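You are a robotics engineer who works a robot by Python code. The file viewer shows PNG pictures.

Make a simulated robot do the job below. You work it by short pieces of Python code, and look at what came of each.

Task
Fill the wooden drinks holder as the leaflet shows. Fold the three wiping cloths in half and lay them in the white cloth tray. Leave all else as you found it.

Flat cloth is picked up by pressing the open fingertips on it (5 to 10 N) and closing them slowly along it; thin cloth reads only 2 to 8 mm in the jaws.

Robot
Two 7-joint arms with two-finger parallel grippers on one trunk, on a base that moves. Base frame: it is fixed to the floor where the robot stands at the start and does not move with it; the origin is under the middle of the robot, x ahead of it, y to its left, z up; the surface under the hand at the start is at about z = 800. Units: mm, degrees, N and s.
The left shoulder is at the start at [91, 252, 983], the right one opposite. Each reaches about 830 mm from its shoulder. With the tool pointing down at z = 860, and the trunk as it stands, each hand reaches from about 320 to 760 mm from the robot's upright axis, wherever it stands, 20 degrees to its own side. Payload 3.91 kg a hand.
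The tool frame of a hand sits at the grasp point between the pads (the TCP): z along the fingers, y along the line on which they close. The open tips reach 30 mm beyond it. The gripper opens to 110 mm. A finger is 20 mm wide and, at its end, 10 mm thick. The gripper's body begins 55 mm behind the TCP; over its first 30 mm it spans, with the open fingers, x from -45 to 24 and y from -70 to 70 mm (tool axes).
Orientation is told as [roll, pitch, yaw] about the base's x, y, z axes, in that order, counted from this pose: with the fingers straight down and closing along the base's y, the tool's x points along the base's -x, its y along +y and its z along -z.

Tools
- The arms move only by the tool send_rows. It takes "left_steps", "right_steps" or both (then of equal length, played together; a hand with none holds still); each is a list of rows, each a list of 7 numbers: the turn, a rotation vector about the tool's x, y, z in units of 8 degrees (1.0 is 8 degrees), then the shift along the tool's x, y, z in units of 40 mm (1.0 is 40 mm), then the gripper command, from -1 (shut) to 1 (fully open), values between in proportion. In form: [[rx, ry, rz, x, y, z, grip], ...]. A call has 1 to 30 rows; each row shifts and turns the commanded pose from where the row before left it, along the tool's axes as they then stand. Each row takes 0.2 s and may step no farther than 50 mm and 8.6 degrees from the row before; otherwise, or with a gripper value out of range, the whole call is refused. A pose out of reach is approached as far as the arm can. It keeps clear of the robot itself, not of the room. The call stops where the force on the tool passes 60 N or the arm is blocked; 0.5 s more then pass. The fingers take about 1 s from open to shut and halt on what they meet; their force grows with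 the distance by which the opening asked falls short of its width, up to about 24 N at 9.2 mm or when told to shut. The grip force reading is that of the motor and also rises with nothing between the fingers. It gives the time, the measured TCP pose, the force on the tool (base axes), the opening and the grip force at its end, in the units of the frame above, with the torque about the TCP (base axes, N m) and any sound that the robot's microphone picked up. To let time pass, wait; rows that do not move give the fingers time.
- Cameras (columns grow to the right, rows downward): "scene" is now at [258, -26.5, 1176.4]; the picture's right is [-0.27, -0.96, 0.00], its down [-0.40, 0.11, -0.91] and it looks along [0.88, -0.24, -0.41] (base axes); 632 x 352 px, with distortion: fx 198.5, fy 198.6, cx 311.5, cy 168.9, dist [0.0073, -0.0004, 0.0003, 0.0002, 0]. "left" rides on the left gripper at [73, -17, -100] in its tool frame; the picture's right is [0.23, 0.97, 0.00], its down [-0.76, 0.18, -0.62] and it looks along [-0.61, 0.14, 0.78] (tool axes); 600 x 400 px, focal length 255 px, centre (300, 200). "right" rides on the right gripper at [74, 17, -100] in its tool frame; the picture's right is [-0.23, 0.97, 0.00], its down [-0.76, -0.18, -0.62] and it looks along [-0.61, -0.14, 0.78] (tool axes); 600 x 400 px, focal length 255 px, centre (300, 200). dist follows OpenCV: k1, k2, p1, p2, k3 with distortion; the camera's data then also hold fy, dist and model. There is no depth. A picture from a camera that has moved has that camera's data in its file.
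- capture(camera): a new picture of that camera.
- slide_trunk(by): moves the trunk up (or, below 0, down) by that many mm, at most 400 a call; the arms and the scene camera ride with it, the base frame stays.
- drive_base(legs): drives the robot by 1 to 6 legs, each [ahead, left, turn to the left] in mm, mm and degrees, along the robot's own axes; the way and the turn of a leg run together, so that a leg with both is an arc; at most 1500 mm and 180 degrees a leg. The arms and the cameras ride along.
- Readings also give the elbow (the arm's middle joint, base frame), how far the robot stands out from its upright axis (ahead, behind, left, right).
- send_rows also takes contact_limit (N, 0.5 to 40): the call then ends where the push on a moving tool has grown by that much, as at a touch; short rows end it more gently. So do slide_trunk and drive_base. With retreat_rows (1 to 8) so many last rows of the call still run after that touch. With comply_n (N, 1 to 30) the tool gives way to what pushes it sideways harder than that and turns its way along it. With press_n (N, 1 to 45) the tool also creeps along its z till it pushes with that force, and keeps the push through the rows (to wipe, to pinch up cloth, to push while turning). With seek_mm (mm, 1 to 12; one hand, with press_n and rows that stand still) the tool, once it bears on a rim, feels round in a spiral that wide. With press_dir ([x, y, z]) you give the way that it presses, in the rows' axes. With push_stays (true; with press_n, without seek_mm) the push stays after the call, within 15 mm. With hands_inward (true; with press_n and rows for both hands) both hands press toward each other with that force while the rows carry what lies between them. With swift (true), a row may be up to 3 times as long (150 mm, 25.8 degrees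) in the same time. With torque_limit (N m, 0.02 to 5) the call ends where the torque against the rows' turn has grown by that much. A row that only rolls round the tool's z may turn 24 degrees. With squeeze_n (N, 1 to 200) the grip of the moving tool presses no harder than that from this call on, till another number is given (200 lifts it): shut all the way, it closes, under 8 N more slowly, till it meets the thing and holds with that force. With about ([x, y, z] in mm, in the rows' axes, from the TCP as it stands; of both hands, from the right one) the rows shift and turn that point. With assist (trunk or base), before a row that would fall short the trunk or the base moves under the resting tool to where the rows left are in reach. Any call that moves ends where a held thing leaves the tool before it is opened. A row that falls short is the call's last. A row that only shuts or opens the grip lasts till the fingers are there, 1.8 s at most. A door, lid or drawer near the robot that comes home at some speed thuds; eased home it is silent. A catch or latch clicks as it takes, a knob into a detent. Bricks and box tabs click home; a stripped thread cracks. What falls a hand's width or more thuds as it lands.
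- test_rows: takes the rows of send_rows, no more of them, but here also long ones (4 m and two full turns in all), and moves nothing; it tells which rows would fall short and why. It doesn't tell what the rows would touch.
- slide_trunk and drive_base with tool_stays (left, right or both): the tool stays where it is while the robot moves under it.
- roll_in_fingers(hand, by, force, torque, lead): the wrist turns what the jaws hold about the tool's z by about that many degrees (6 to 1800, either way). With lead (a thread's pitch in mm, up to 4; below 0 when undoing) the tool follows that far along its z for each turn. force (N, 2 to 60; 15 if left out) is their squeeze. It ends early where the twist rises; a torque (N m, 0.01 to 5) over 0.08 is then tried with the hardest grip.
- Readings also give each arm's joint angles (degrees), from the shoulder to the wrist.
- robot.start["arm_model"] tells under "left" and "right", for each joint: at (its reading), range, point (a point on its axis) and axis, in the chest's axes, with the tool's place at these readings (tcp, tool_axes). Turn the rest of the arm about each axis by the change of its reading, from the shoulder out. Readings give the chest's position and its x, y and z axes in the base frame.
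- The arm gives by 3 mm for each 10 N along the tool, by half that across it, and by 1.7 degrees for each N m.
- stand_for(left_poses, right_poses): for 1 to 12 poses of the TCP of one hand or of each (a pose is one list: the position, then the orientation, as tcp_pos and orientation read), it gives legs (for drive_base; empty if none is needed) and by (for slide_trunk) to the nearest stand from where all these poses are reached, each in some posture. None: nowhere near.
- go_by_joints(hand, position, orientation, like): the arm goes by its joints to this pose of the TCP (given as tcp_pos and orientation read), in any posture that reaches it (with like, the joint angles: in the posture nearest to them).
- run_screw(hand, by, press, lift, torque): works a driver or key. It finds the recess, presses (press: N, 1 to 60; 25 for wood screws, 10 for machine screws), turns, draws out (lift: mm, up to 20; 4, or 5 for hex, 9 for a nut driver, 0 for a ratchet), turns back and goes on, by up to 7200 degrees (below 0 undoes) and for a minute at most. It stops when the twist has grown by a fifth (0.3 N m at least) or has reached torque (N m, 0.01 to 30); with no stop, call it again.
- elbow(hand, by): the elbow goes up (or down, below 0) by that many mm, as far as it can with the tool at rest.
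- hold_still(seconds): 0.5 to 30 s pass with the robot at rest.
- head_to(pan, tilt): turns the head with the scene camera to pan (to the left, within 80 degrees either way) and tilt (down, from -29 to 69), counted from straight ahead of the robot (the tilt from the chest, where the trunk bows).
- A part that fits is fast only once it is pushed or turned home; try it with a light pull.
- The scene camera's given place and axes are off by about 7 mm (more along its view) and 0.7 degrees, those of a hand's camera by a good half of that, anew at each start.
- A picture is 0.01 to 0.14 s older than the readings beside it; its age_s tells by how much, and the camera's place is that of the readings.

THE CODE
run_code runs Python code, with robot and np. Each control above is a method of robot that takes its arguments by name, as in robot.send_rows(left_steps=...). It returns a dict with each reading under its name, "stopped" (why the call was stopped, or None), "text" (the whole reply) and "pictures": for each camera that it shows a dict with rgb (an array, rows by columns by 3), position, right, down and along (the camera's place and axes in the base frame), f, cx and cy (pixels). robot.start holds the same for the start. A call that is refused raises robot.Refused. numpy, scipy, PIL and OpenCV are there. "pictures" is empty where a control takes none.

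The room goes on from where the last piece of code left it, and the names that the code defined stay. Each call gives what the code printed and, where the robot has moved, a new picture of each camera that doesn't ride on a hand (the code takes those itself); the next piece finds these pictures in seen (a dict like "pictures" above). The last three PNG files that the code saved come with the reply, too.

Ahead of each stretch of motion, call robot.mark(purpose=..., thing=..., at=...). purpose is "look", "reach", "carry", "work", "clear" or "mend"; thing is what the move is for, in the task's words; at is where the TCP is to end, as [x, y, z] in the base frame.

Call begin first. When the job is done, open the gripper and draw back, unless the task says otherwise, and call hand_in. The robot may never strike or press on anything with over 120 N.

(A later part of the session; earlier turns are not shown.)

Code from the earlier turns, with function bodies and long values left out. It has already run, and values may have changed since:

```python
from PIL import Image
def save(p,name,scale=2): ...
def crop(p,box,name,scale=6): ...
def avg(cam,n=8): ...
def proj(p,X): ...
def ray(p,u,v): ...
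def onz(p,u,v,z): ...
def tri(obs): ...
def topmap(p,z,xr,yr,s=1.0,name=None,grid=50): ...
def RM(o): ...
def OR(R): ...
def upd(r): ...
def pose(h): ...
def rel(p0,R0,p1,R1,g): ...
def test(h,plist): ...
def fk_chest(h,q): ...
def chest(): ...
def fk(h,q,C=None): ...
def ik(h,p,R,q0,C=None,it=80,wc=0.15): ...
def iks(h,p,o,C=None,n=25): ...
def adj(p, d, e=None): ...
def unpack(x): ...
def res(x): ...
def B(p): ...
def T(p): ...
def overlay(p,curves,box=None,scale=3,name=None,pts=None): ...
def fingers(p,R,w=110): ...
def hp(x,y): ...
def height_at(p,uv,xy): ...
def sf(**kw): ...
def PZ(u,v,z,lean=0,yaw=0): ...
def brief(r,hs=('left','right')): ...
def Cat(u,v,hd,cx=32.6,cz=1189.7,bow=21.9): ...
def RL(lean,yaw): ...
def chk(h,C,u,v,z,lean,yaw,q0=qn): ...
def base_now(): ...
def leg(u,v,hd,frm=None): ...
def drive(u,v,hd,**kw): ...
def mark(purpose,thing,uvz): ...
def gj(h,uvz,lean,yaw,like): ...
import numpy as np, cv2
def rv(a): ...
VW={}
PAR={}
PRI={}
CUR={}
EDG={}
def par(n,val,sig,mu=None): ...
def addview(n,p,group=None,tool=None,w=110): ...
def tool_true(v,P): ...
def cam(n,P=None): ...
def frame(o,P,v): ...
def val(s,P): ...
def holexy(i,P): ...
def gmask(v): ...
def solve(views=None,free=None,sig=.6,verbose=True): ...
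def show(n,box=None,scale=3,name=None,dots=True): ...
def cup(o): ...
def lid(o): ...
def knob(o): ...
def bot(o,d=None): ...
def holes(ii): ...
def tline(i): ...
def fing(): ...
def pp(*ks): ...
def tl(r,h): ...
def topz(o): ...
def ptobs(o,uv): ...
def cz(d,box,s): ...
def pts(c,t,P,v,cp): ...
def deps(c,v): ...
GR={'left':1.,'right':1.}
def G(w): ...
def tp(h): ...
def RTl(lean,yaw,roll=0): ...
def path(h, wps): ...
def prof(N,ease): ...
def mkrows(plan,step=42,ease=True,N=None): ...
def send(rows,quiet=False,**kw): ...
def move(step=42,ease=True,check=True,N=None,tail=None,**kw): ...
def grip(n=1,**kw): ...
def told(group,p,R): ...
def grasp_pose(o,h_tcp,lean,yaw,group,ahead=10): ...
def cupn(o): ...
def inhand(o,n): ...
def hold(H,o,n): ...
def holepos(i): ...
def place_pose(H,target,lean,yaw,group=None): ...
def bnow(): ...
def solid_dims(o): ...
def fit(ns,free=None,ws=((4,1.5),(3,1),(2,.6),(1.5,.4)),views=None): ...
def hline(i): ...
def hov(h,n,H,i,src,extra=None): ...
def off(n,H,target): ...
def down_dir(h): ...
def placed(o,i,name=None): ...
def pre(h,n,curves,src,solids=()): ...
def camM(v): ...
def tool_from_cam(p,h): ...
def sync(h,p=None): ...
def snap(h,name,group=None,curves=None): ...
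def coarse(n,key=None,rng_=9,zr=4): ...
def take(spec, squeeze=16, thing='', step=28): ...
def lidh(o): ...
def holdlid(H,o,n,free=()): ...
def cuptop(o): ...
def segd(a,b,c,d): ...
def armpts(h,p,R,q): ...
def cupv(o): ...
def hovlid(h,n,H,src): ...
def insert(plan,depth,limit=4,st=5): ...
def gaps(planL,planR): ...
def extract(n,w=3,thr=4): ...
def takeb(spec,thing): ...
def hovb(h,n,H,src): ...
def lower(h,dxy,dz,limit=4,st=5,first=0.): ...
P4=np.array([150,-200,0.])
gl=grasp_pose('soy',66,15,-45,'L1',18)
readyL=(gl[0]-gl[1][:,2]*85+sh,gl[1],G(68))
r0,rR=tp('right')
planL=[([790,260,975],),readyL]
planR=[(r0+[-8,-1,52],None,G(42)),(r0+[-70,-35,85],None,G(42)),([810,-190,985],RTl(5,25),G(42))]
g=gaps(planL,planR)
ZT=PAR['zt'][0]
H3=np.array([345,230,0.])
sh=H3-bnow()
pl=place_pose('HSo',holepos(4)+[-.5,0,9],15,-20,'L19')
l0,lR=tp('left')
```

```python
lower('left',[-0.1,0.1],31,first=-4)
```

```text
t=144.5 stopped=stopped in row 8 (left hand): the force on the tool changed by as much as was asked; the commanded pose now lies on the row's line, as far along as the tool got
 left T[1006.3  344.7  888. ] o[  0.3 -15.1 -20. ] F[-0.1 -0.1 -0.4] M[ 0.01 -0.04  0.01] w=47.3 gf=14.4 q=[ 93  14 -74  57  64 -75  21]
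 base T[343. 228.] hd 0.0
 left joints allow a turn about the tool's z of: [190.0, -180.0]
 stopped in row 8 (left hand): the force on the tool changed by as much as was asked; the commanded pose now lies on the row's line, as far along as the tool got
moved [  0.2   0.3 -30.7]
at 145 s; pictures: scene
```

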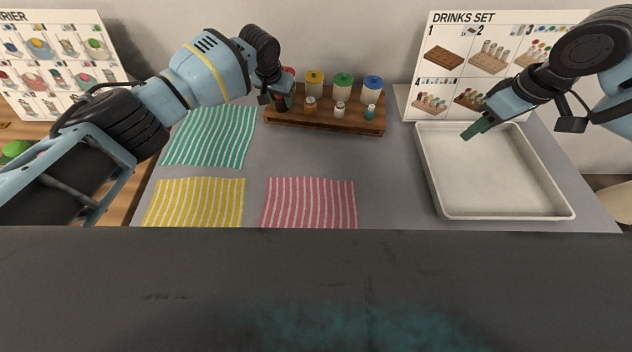

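```python
placed('soy',4)
def seg(p,z,ur,vr,kind,s=2):
    im=np.array(topmap(p,z,ur,vr,s,None,0)); lab=cv2.cvtColor(cv2.GaussianBlur(im,(0,0),1.5),cv2.COLOR_RGB2LAB).astype(float); a=lab[...,1]-128; b=lab[...,2]-128
    m={'pink':a>11,'yellow':(b>20)&(a<9),'teal':a<-6}[kind].astype(np.uint8)
    m=cv2.morphologyEx(m,cv2.MORPH_CLOSE,np.ones((5,25),np.uint8))
    cs,_=cv2.findContours(m,cv2.RETR_EXTERNAL,cv2.CHAIN_APPROX_NONE); c=max(cs,key=cv2.contourArea)[:,0]
    return np.stack([ur[1]-c[:,1]/s,vr[1]-c[:,0]/s],1)
CL={}
for k,ur,vr in (('pink',(470,785),(100,400)),('yellow',(475,780),(405,700)),('teal',(775,1090),(415,705))):
    c=seg(cam('S3'),ZT+1.5,ur,vr,k); CL[k]=c
    cs={n:c[np.argmax(c@d)].round() for n,d in dict(FL=(1,1),FR=(1,-1),NL=(-1,1),NR=(-1,-1)).items()}; print(k,cs)
    for v in np.linspace(c[:,1].min()+22,c[:,1].max()-22,6):
        q=c[np.abs(c[:,1]-v)<6]; m=q[:,0].mean(); f=np.median(q[q[:,0]>m+60,0]); n_=np.median(q[q[:,0]<m-60,0]); print('   v %.0f near %.0f far %.0f mid %.1f'%(v,n_,f,(f+n_)/2))
    q=c[np.abs(c[:,0]-c[:,0].mean())<10]; print('   sides',q[:,1].min(),q[:,1].max())
par('tray',[800,-262,0],100); par('tg',[162,165,35],30)
def tline(i):
    def f(P):
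        b=P['tg']; z=b[2]; c=np.array([[b[0],b[1],z],[b[0],-b[1],z],[-b[0],-b[1],z],[-b[0],b[1],z]])
        a,e=c[i],c[(i+1)%4]; return a+(e-a)*.1,e+(a-e)*.1
    return ('line','tray',f)
snap('scene','S9')
print(tri([(cam('L1'),1017/2,155/2),(cam('R0'),630/2,398/2),(cam('S3'),130+710/4,30+515/4)]))
CUR['S9']=[tline(i) for i in range(4)]; show('S9',(390,100,600,240),6,'a.png'); 
overlay(cam('L1'),[pts(tline(i),np.linspace(0,1,9),PAR,None,None) for i in range(4)],None,2,'b.png')
C=Cat(220,235,0)
for a in [('left',633,347,835,0,-93),('right',622,133,835,0,87),('left',633,347,990,0,-93),('right',622,133,990,0,87)]: chk(a[0],C,*a[1:])
C=Cat(200,320,12)
for a in [('left',625,655,835,0,-90),('right',628,445,835,0,90)]: chk(a[0],C,*a[1:])
C=Cat(416,320,20)
for a in [('left',932,668,835,0,-92),('right',922,456,835,0,88)]: chk(a[0],C,*a[1:])
C=Cat(320,-200,0)
for a in [('left',900,-156,960,0,-90),('right',900,-368,960,0,90),('left',720,-156,845,0,-90),('right',720,-368,845,0,90)]: chk(a[0],C,*a[1:])
```

```text
pink {'FL': array([762., 364.]), 'FR': array([747., 110.]), 'NL': array([503., 380.]), 'NR': array([492., 122.])}
   v 122 near 494 far 751 mid 622.8
   v 170 near 498 far 756 mid 627.0
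   v 217 near 501 far 763 mid 632.0
   v 264 near 504 far 766 mid 634.8
   v 311 near 506 far 762 mid 634.0
   v 358 near 503 far 762 mid 632.8
   sides 108.0 373.5
yellow {'FL': array([752., 680.]), 'FR': array([754., 425.]), 'NL': array([493., 678.]), 'NR': array([498., 422.])}
   v 438 near 498 far 758 mid 627.8
   v 482 near 502 far 758 mid 629.9
   v 527 near 502 far 762 mid 632.0
   v 571 near 500 far 762 mid 631.0
   v 616 near 499 far 756 mid 627.8
   v 660 near 493 far 754 mid 623.2
   sides 415.5 679.5
teal {'FL': array([1054.,  684.]), 'FR': array([1048.,  444.]), 'NL': array([802., 705.]), 'NR': array([790., 444.])}
   v 449 near 790 far 1048 mid 919.0
   v 496 near 794 far 1050 mid 922.1
   v 543 near 798 far 1058 mid 927.5
   v 589 near 799 far 1062 mid 930.8
   v 636 near 804 far 1057 mid 930.5
   v 683 near 798 far 1054 mid 926.1
   sides 427.0 693.0
(array([ 622.51674711, -102.77097315,  864.8727534 ]), [array([-3.4, -4.2]), array([1.6, 2.1]), array([ 0.7, -0.4])])
left (633, 347, 835, 0, -93) [ 93.  32. -95. 110.  69. -81. -13.] err 0.0 marg 34 [ 552.  639. 1083.]
right (622, 133, 835, 0, 87) [ 93.  31. -96. 111.  69. -81.  -5.] err 0.0 marg 33 [ 554. -163. 1082.]
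left (633, 347, 990, 0, -93) [116.  34. -95. 117.  92. -86. -10.] err 0.0 marg 27 [ 564.  647. 1201.]
right (622, 133, 990, 0, 87) [116.  32. -95. 118.  92. -86.  -2.] err 0.0 marg 26 [ 567. -170. 1202.]
left (625, 655, 835, 0, -90) [ 91.  45. -88.  99.  73. -79. -47.] err 0.0 marg 36 [ 385.  838. 1091.]
right (628, 445, 835, 0, 90) [ 94.   7. -96.  86.  73. -81.   3.] err 0.0 marg 30 [ 615.  141. 1079.]
left (932, 668, 835, 0, -92) [ 94.  19. -86.  60.  76. -80. -70.] err 0.0 marg 35 [ 642.  755. 1085.]
right (922, 456, 835, 0, 88) [ 94.  14. -91.  77.  75. -81.  -4.] err 0.0 marg 34 [ 864.  158. 1082.]
left (900, -156, 960, 0, -90) [109.  10. -91.  66.  88. -87. -34.] err 0.0 marg 28 [ 704.   82. 1166.]
right (900, -368, 960, 0, 90) [109.  28. -91.  78.  88. -87. -40.] err 0.0 marg 28 [ 678. -582. 1167.]
left (720, -156, 845, 0, -90) [ 96.  21. -98. 106.  72. -81.  -2.] err 0.0 marg 34 [ 679.  145. 1090.]
right (720, -368, 845, 0, 90) [ 92.  43. -94. 117.  69. -82. -14.] err 0.0 marg 27 [ 620. -655. 1090.]
at 145 s; pictures: a.png, b.png
```

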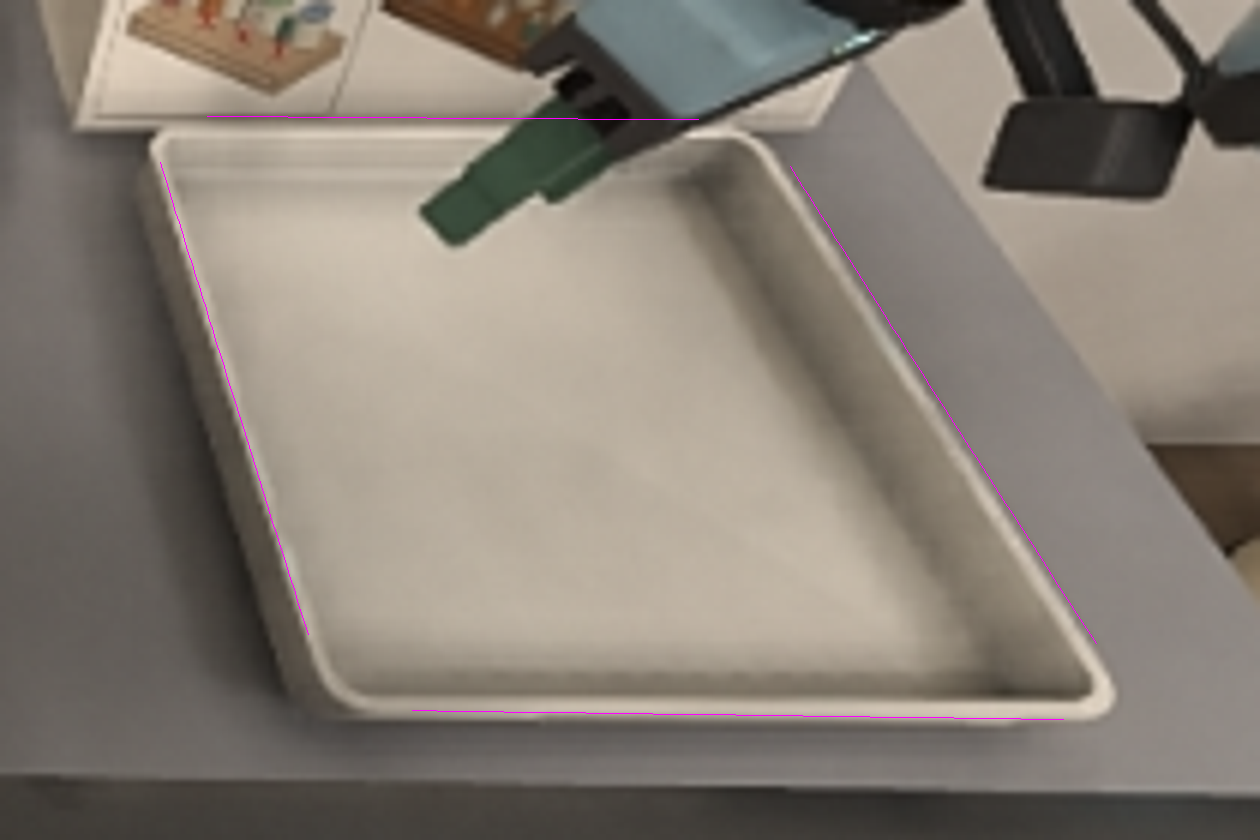

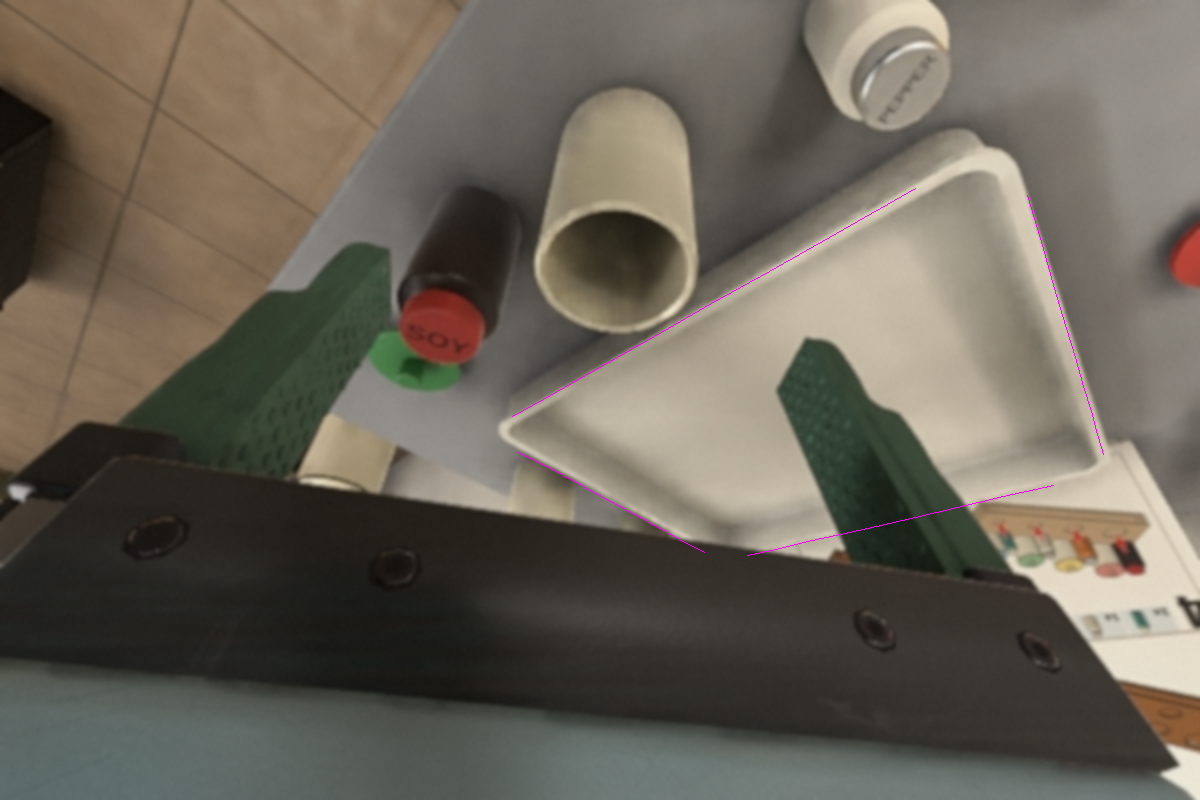

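```python
PAR['tray'][:]=[795,-259,0]; PAR['tg'][:]=[161,163,38]
tv=['S3','S9','S4','L1','S2']; keep={n:(CUR[n],EDG.get(n)) for n in tv}
for n in tv: CUR[n]=[tline(i) for i in range(4)]
for w,sg in ((2.5,1),(1.5,.6),(1.2,.5)):
    for n in tv: extract(n,w)
    solve(tv,['tray','tg'],sig=sg)
pp('tray','tg'); show('L1',None,2,'b.png')
for n in tv: CUR[n],EDG[n]=keep[n][0],keep[n][1] or []
EL=np.array([-3.5,-2,-1]); ER=np.array([-3,3.5,1])
PC=np.array([220,235,0.]); sh=bnow()-PC; W0=46
pL=np.array([633.5,346,ZT+30]); pR=np.array([623,134,ZT+30]); cy=-2.8
RLc=RTl(0,-90+cy); RRc=RTl(0,90+cy); l0,lR=tp('left')
planL=[(l0+[-8,3,60],None,G(62)),(l0+[-80,10,90],RTl(12,-35),G(62)),(pL-EL+[0,0,95]+sh,RLc,G(W0))]
planR=[([780,0,965],RTl(2,65)),(pR-ER+[0,0,95]+sh,RRc,G(W0))]
g=gaps(planL,planR); print(g); assert min(g)>180
mark('clear','soy bottle',l0+[0,0,60])
grip(left=G(62))
mark('reach','pink wiping cloth',pL)
move(left=planL,right=planR,step=42)
drive(220,235,0)
pre('left','L22',fing(),'L17'); pre('right','R22',fing(),'R17'); snap('scene','S10')
save(VW['L22'],'a.png');save(VW['R22'],'c.png')
```

```text
median |r| 0.14 px
median |r| 0.13 px
median |r| 0.18 px
tray [ 7.965e+02 -2.597e+02  5.000e-01] +- [0.3 0.2 0.1]
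tg [159.7 164.3  34.5] +- [0.2 0.2 0.3]
[534, 517, 494, 461, 430, 399, 367, 334, 298, 260, 218]
t=145.1 stopped=None
 left T[1006.2  344.5  887.9] o[  0.3 -15.1 -20. ] F[-0.1 -0.3 -0.7] M[ 0.03 -0.03  0.01] w=62.2 gf=0.0 q=[ 93  14 -74  57  64 -75  21]
 base T[343. 228.] hd 0.0
 left_mean force: [-0.18, -0.04, -0.29]
 right_mean force: [-0.44, -0.48, -0.57]
 left joints allow a turn about the tool's z of: [190.0, -180.0]
t=148.3 stopped=None
 left T[759.6 340.8 930.8] o[  0.2  -0.1 -92.5] F[-0.6  0.1 -0.6] M[ 0.01 -0.06  0.01] w=45.1 gf=0.0 q=[ 93  33 -80 114  76 -96 -13]
 right T[748.6 123.4 929.1] o[ 0.   0.  87.3] F[-2.  -3.9 -0.7] M[ 0.54 -0.35  0.09] w=44.8 gf=0.0 q=[  88   31  -75  116   73 -101   -8]
 base T[343. 228.] hd 0.0
 left joints allow a turn about the tool's z of: [160.0, -190.0]
 right joints allow a turn about the tool's z of: [180.0, -160.0]
t=150.1 stopped=None
 left T[635.8 347.9 930.7] o[  0.2  -0.1 -92.4] F[-0.4  0.1 -0.5] M[ 0.01 -0.05  0.01] w=45.1 gf=0.0 q=[ 93  33 -80 114  76 -96 -13]
 right T[624.6 130.3 929.1] o[ 0.   0.  87.2] F[-1.9 -3.7 -0.8] M[ 0.52 -0.33  0.1 ] w=44.8 gf=0.1 q=[  88   32  -75  116   73 -101   -7]
 base T[219. 235.] hd -0.2
at 150 s; pictures: scene, b.png, a.png, c.png
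```

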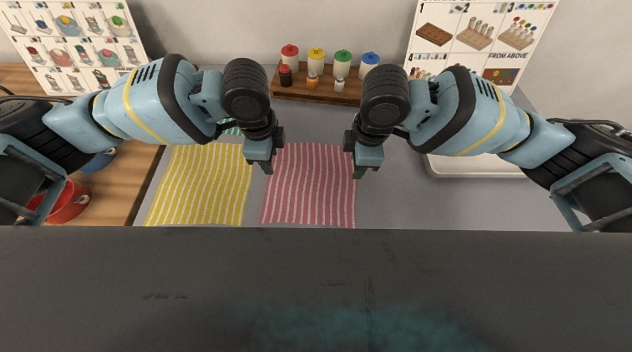

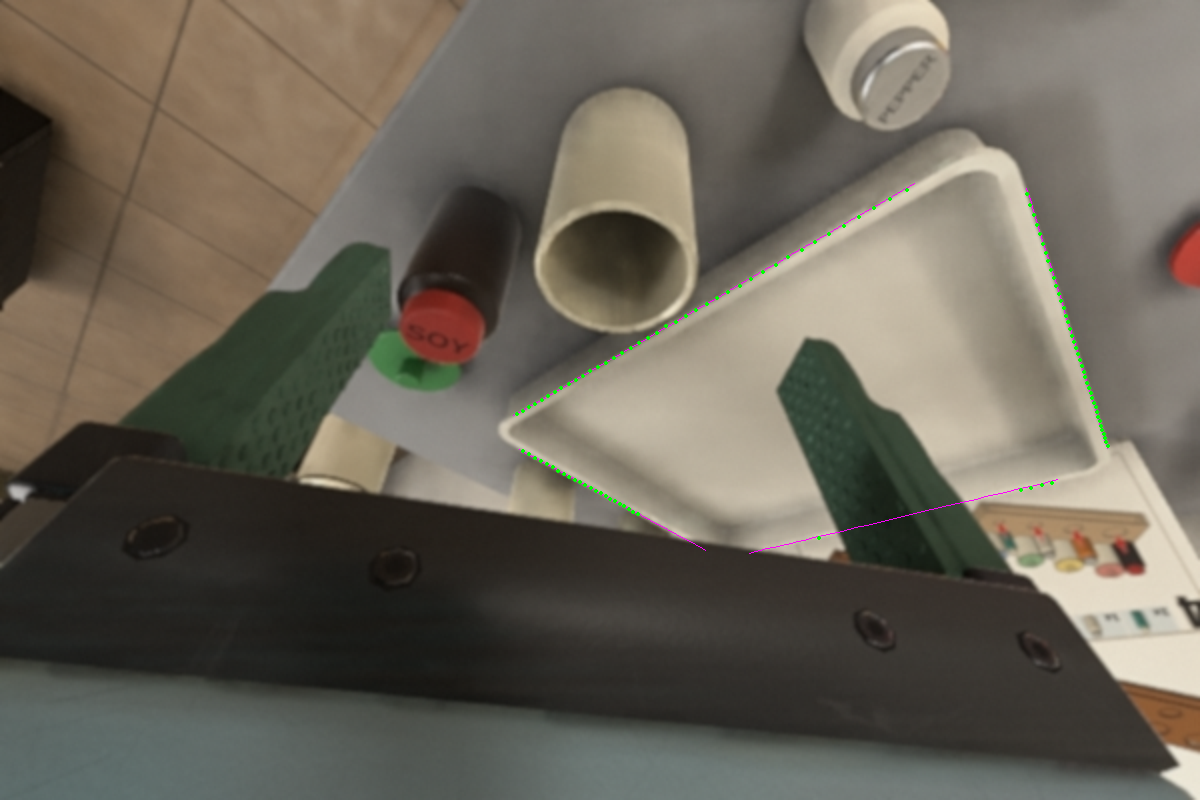

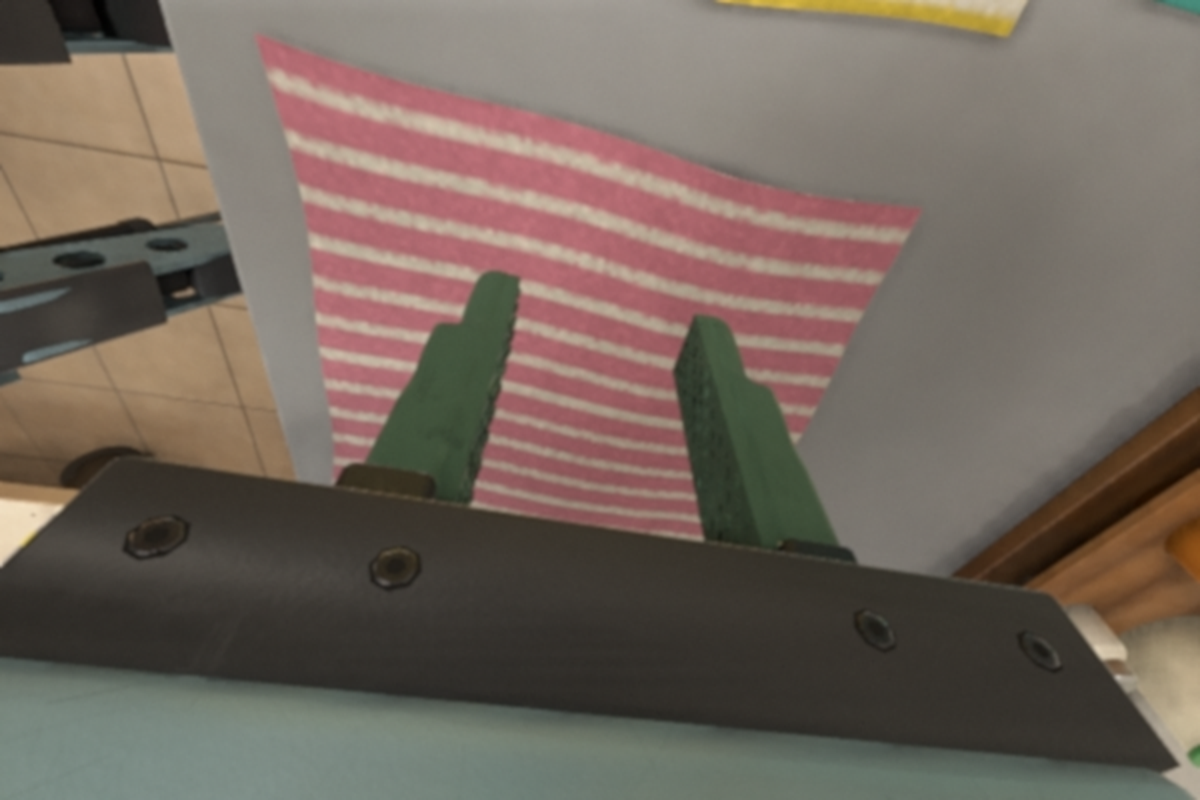

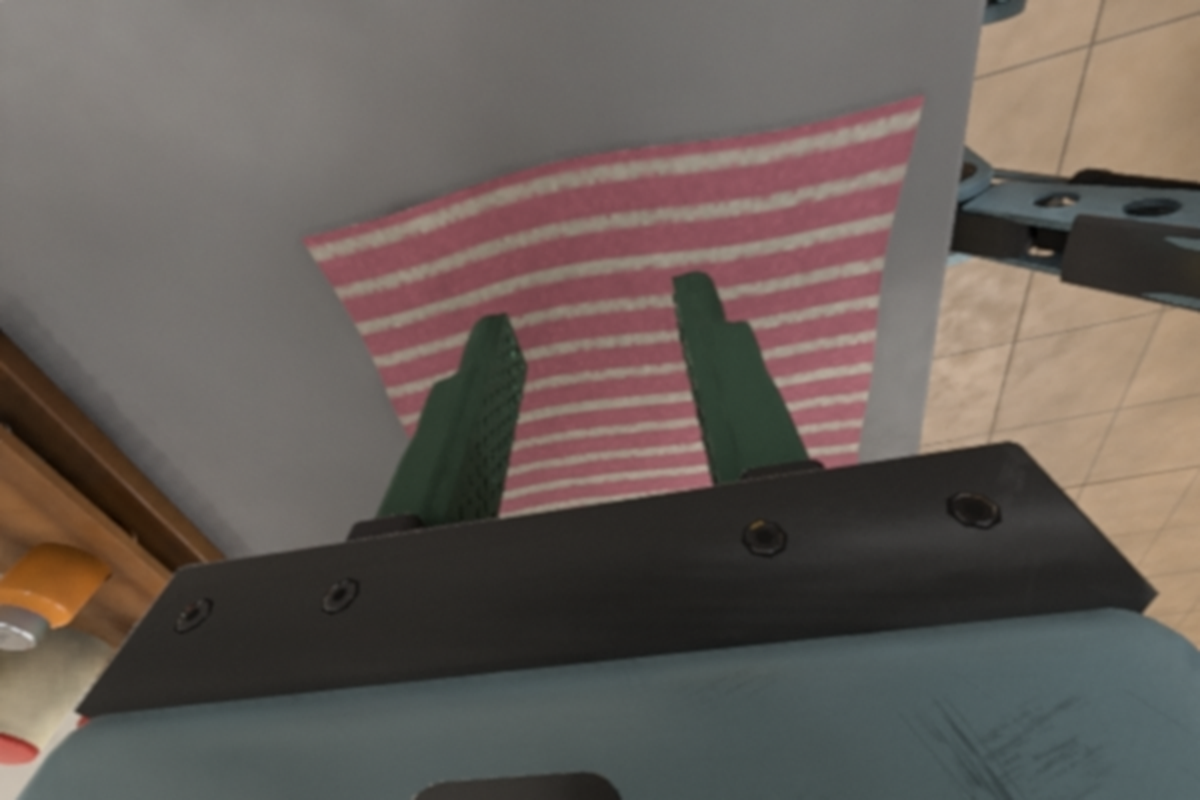

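```python
def midline(n,kind,uc,v0,side,inset=26):
    # side=+1: left edge. returns told pinch point (u,v)
    v=VW[n]; PAR['e_'+v['group']][[0,1]]=0; PAR['e_'+v['group']][3:]=0; c=cam(n)
    ur=(uc-150,uc+150); vr=(v0-45,v0+50) if side>0 else (v0-50,v0+45)
    topmap(c,ZT+1.5,ur,vr,3,'m%d.png'%side,25)
    q=seg(c,ZT+1.5,ur,vr,kind,3)
    e=q[(np.abs(q[:,0]-uc)<40)&(side*(q[:,1]-v0)>0)]; ve=np.median(e[:,1]); vp=ve-side*inset
    s=q[np.abs(q[:,1]-vp)<14]; f=np.median(s[s[:,0]>uc+100,0]); n_=np.median(s[s[:,0]<uc-100,0])
    print(n,'edge v %.1f near %.1f far %.1f mid %.1f len %.1f'%(ve,n_,f,(n_+f)/2,f-n_)); return np.array([(n_+f)/2,vp])
PAR['e_L22'][2]=-1;PAR['e_R22'][2]=1
mL=midline('L22','pink',633,348,1); mR=midline('R22','pink',623,131,-1); print(mL,mR)
I=Image.new('RGB',(570,900)); I.paste(Image.open('m1.png'),(0,0)); I.paste(Image.open('m-1.png'),(285,0)); I.save('a.png')
```

```text
L22 edge v 377.7 near 513.0 far 766.0 mid 639.5 len 253.0
R22 edge v 107.3 near 499.3 far 753.3 mid 626.3 len 254.0
[639.5        351.66666667] [626.33333333 133.33333333]
at 150 s; pictures: m1.png, m-1.png, a.png
```

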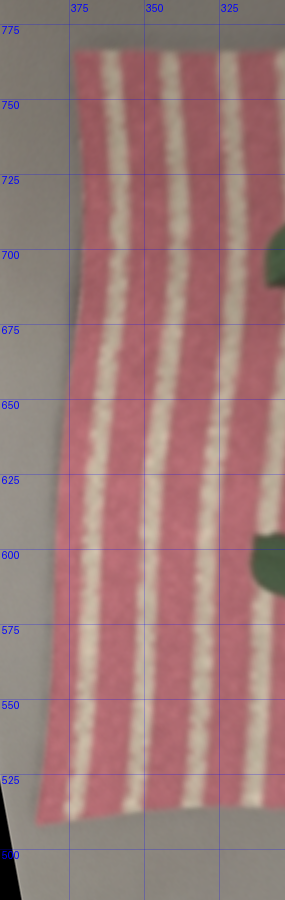

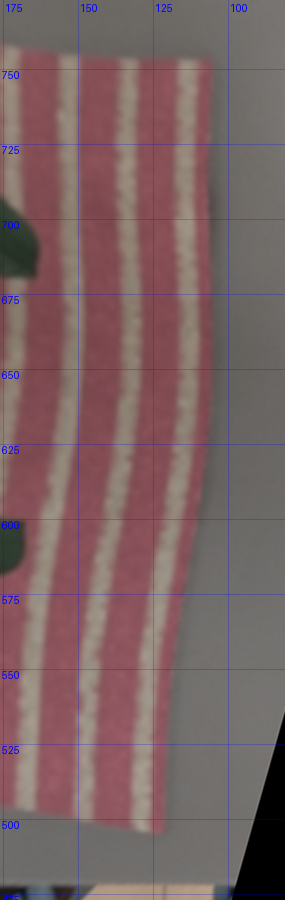

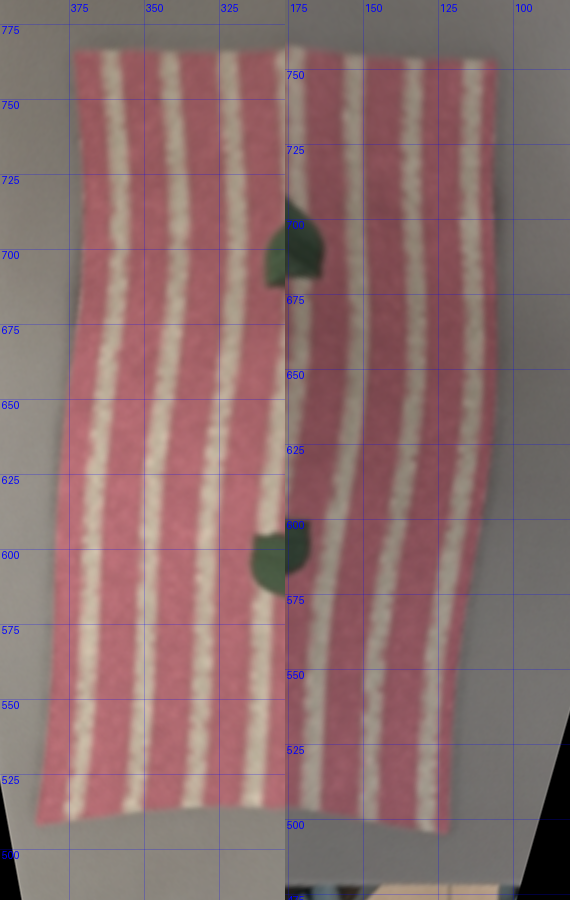

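```python
def pinch(mL,mR,thing,zl=840,zr=838,F=7):
    cy=-np.degrees(np.arctan2(mL[0]-mR[0],mL[1]-mR[1])); RL_=RTl(0,-90+cy); RR_=RTl(0,90+cy)
    mark('reach',thing,[mL[0],mL[1],835])
    move(left=[([mL[0],mL[1],zl+35],RL_),([mL[0],mL[1],zl],RL_)],right=[([mR[0],mR[1],zr+35],RR_),([mR[0],mR[1],zr],RR_)],step=26)
    mark('work',thing,[mL[0],mL[1],835])
    g0=GR['left']
    send({h:[[0]*6+[g0]]*3 for h in GR},press_n=F,squeeze_n=200)
    return cy
cy=pinch(np.array([639,351]),np.array([626,133.5]),'pink wiping cloth')
```

```text
t=151.6 stopped=None
 left T[638.8 350.2 840.4] o[  0.2   0.  -93.2] F[-0.5  0.1 -0.4] M[-0.02 -0.06  0.  ] w=45.1 gf=0.1 q=[ 85  32 -85 108  66 -88 -18]
 right T[625.4 134.1 838.4] o[ 0.   0.1 86.7] F[-2.1 -3.9 -0.4] M[ 0.55 -0.35  0.1 ] w=44.8 gf=0.0 q=[ 80  30 -80 109  62 -92 -11]
 base T[219. 235.] hd -0.2
 left joints allow a turn about the tool's z of: [160.0, -210.0]
 right joints allow a turn about the tool's z of: [200.0, -170.0]
t=152.4 stopped=None
 left T[638.8 350.3 834.4] o[  0.4   0.  -93.2] F[-1.   1.5  5.5] M[ 0.02 -0.2   0.01] w=45.1 gf=0.0 q=[ 85  32 -86 107  65 -87 -18]
 right T[625.7 133.8 832.8] o[-0.1  0.1 86.7] F[-2.3 -4.9  6.6] M[ 0.44 -0.27  0.1 ] w=44.8 gf=0.1 q=[ 79  30 -81 109  62 -92 -11]
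 base T[219. 235.] hd -0.2
 left_mean force: [-0.29, 0.49, 0.54]
 right_mean force: [-3.55, -2.82, 1.45]
 left joints allow a turn about the tool's z of: [160.0, -210.0]
 right joints allow a turn about the tool's z of: [200.0, -170.0]
at 152 s; pictures: scene
```

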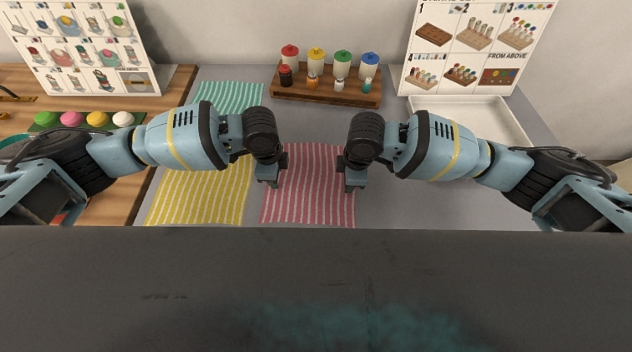

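```python
def close_cloth(F=7):
    ws=[W0]+list(np.linspace(W0,0,10)[1:])+[0,0]
    send({h:[[0]*6+[G(w)] for w in ws] for h in GR},press_n=F)
def look(tag):
    snap('left','L'+tag);snap('right','R'+tag);snap('scene','S'+tag)
    crop(VW['L'+tag],(60,0,540,300),'a.png',3);crop(VW['R'+tag],(60,0,540,300),'b.png',3)
close_cloth(); look('23'); crop(VW['S23'],(220,110,400,235),'c.png',6)
```

```text
t=157.6 stopped=None
 left T[639.  349.8 834.3] o[  0.1   0.1 -93.5] F[-0.9 -0.3  7.9] M[ 0.05 -0.06  0.01] w=2.2 gf=23.6 q=[ 85  32 -86 107  65 -87 -18]
 right T[624.2 134.5 833.1] o[-0.2 -0.3 86.9] F[-4.3 -3.1  6.4] M[ 0.49 -0.29  0.07] w=2.2 gf=23.3 q=[ 79  30 -80 109  61 -91 -11]
 base T[219. 235.] hd -0.2
 left_mean force: [0.63, -0.03, 6.9]
 right_mean force: [-4.5, -2.37, 6.88]
 left joints allow a turn about the tool's z of: [160.0, -210.0]
 right joints allow a turn about the tool's z of: [200.0, -170.0]
at 158 s; pictures: scene, a.png, b.png, c.png
```

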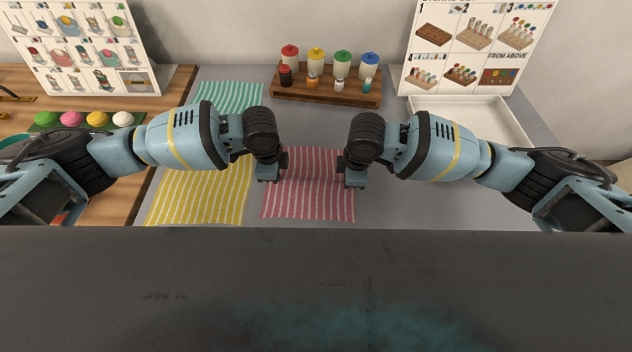

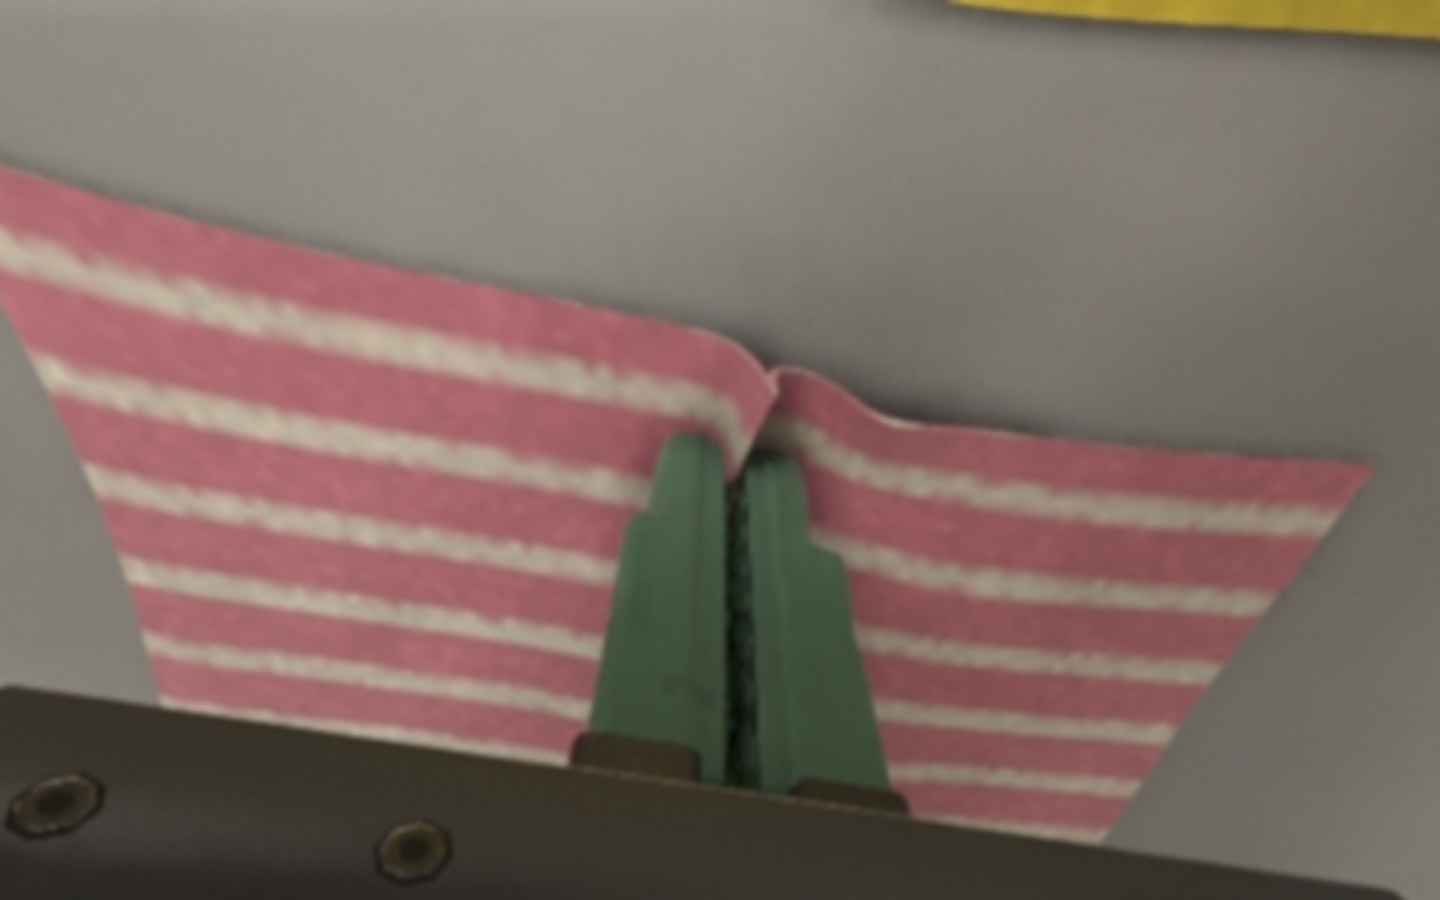

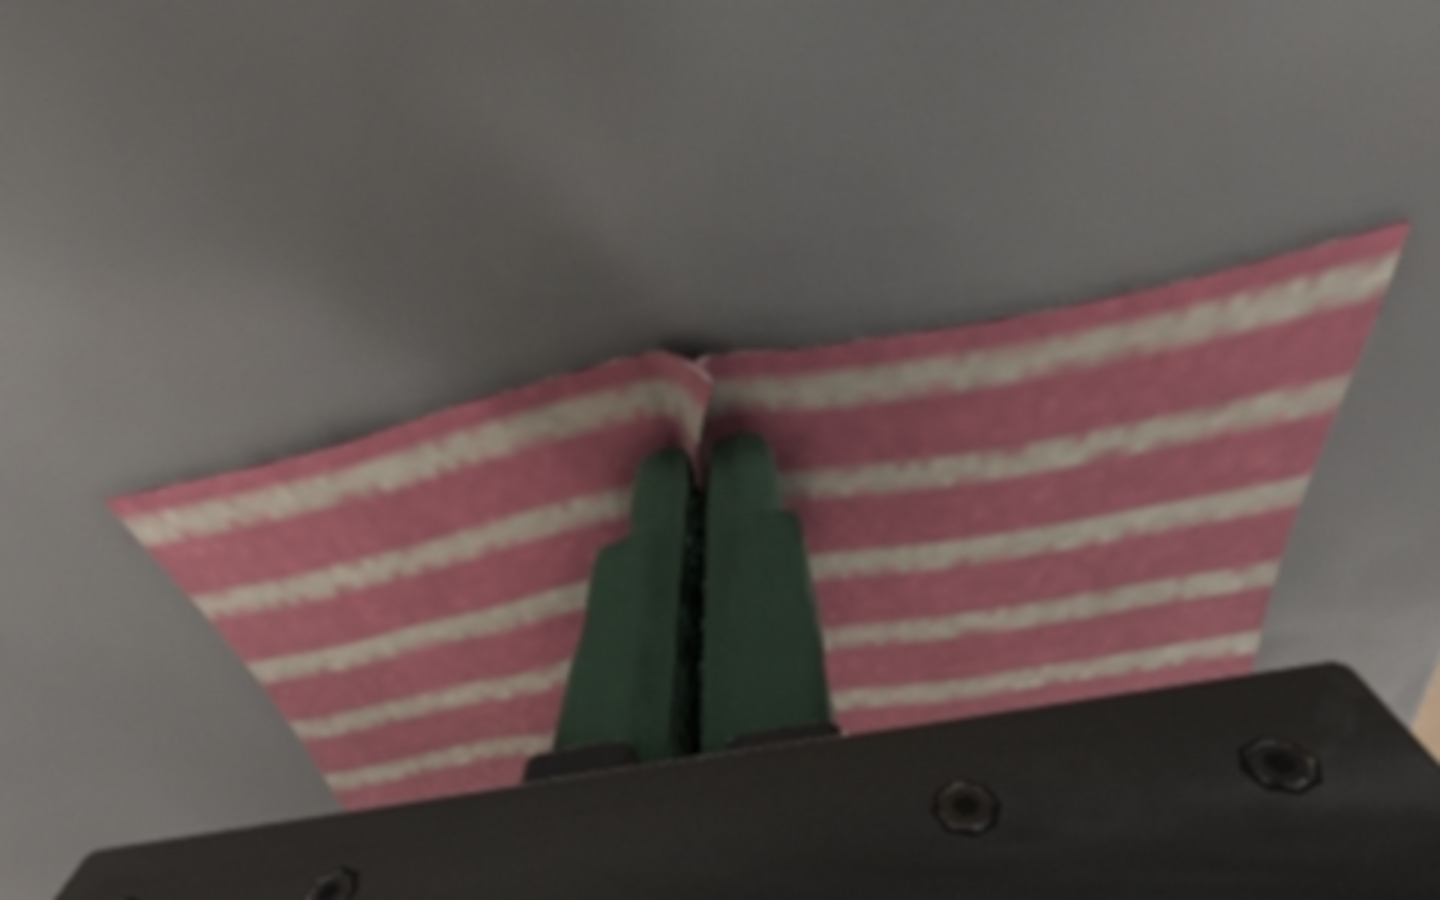

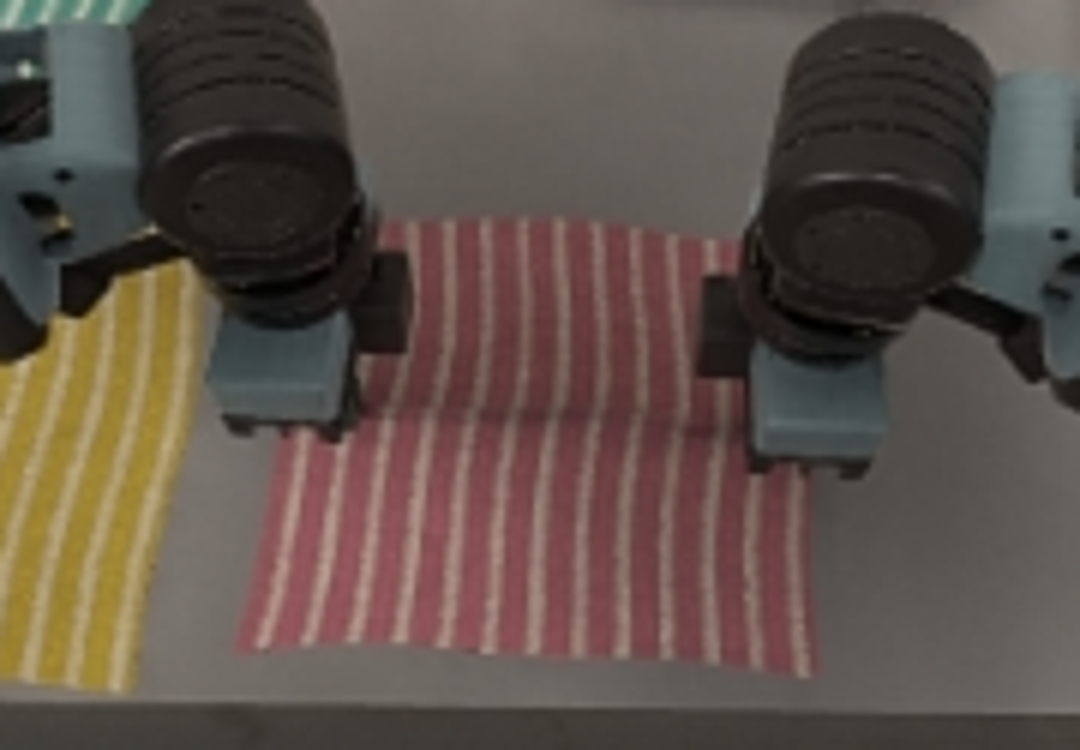

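```python
def arms(n,uvs):
    c=cam(n); p=VW[n]['tp']; return [(onz(c,60+x/3,y/3,ZT+1.5)-p)[:2].round(1) for x,y in uvs]
print(arms('L23',[(0,163),(1373,463)]),arms('R23',[(107,499),(1410,222)]))
def both_state():
    l,Rl=tp('left'); r,Rr=tp('right'); return (l+r)/2,l-r,Rl,Rr
def both(wps,**kw):
    # wps: (centre, yaw of the fold line, lean forward, grip)
    c,d,Rl,Rr=both_state(); L=[];Rt=[]
    for w in wps:
        Q=rv([0,0,w[1]])@rv([0,-w[2],0]); h=rv([0,0,w[1]])@np.array([0,SP/2,0])+[0,0,DZ/2]; g=w[3] if len(w)>3 else None
        L.append((np.array(w[0])+h,Q@RTl(0,-90),g)); Rt.append((np.array(w[0])-h,Q@RTl(0,90),g))
    return move(left=L,right=Rt,**kw)
c,d,_,_=both_state(); SP=np.hypot(d[0],d[1]); DZ=d[2]; cy=-np.degrees(np.arctan2(d[0],d[1])); print(SP,DZ,cy)
mark('work','pink wiping cloth: fold in half',tp('left')[0]+[0,0,170])
both([(c+[0,0,170],cy,0)],step=20)
look('24'); crop(VW['S24'],(220,90,400,235),'c.png',6)
```

```text
[array([-106.4,   34.8]), array([111.5,  23.9])] [array([108.7, -29.8]), array([-111.7,  -15.2])]
216.91187784332232 1.4480149907954 -3.816837733935079
t=160.1 stopped=None
 left T[ 638.3  350.2 1001.3] o[ -0.1  -0.1 -93.5] F[-0.1 -1.9 -0.7] M[ 0.03 -0.01  0.03] w=2.2 gf=23.6 q=[102  33 -78 115  86 -99 -13]
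 right T[ 625.5  135.6 1000.6] o[ 0.   0.3 85.9] F[-1.9 -2.2 -0.8] M[ 0.57 -0.35  0.1 ] w=2.2 gf=23.7 q=[103  31 -79 116  86 -99  -2]
 base T[219. 235.] hd -0.2
 left joints allow a turn about the tool's z of: [160.0, -180.0]
 right joints allow a turn about the tool's z of: [170.0, -170.0]
at 161 s; pictures: scene, a.png, b.png, c.png
```

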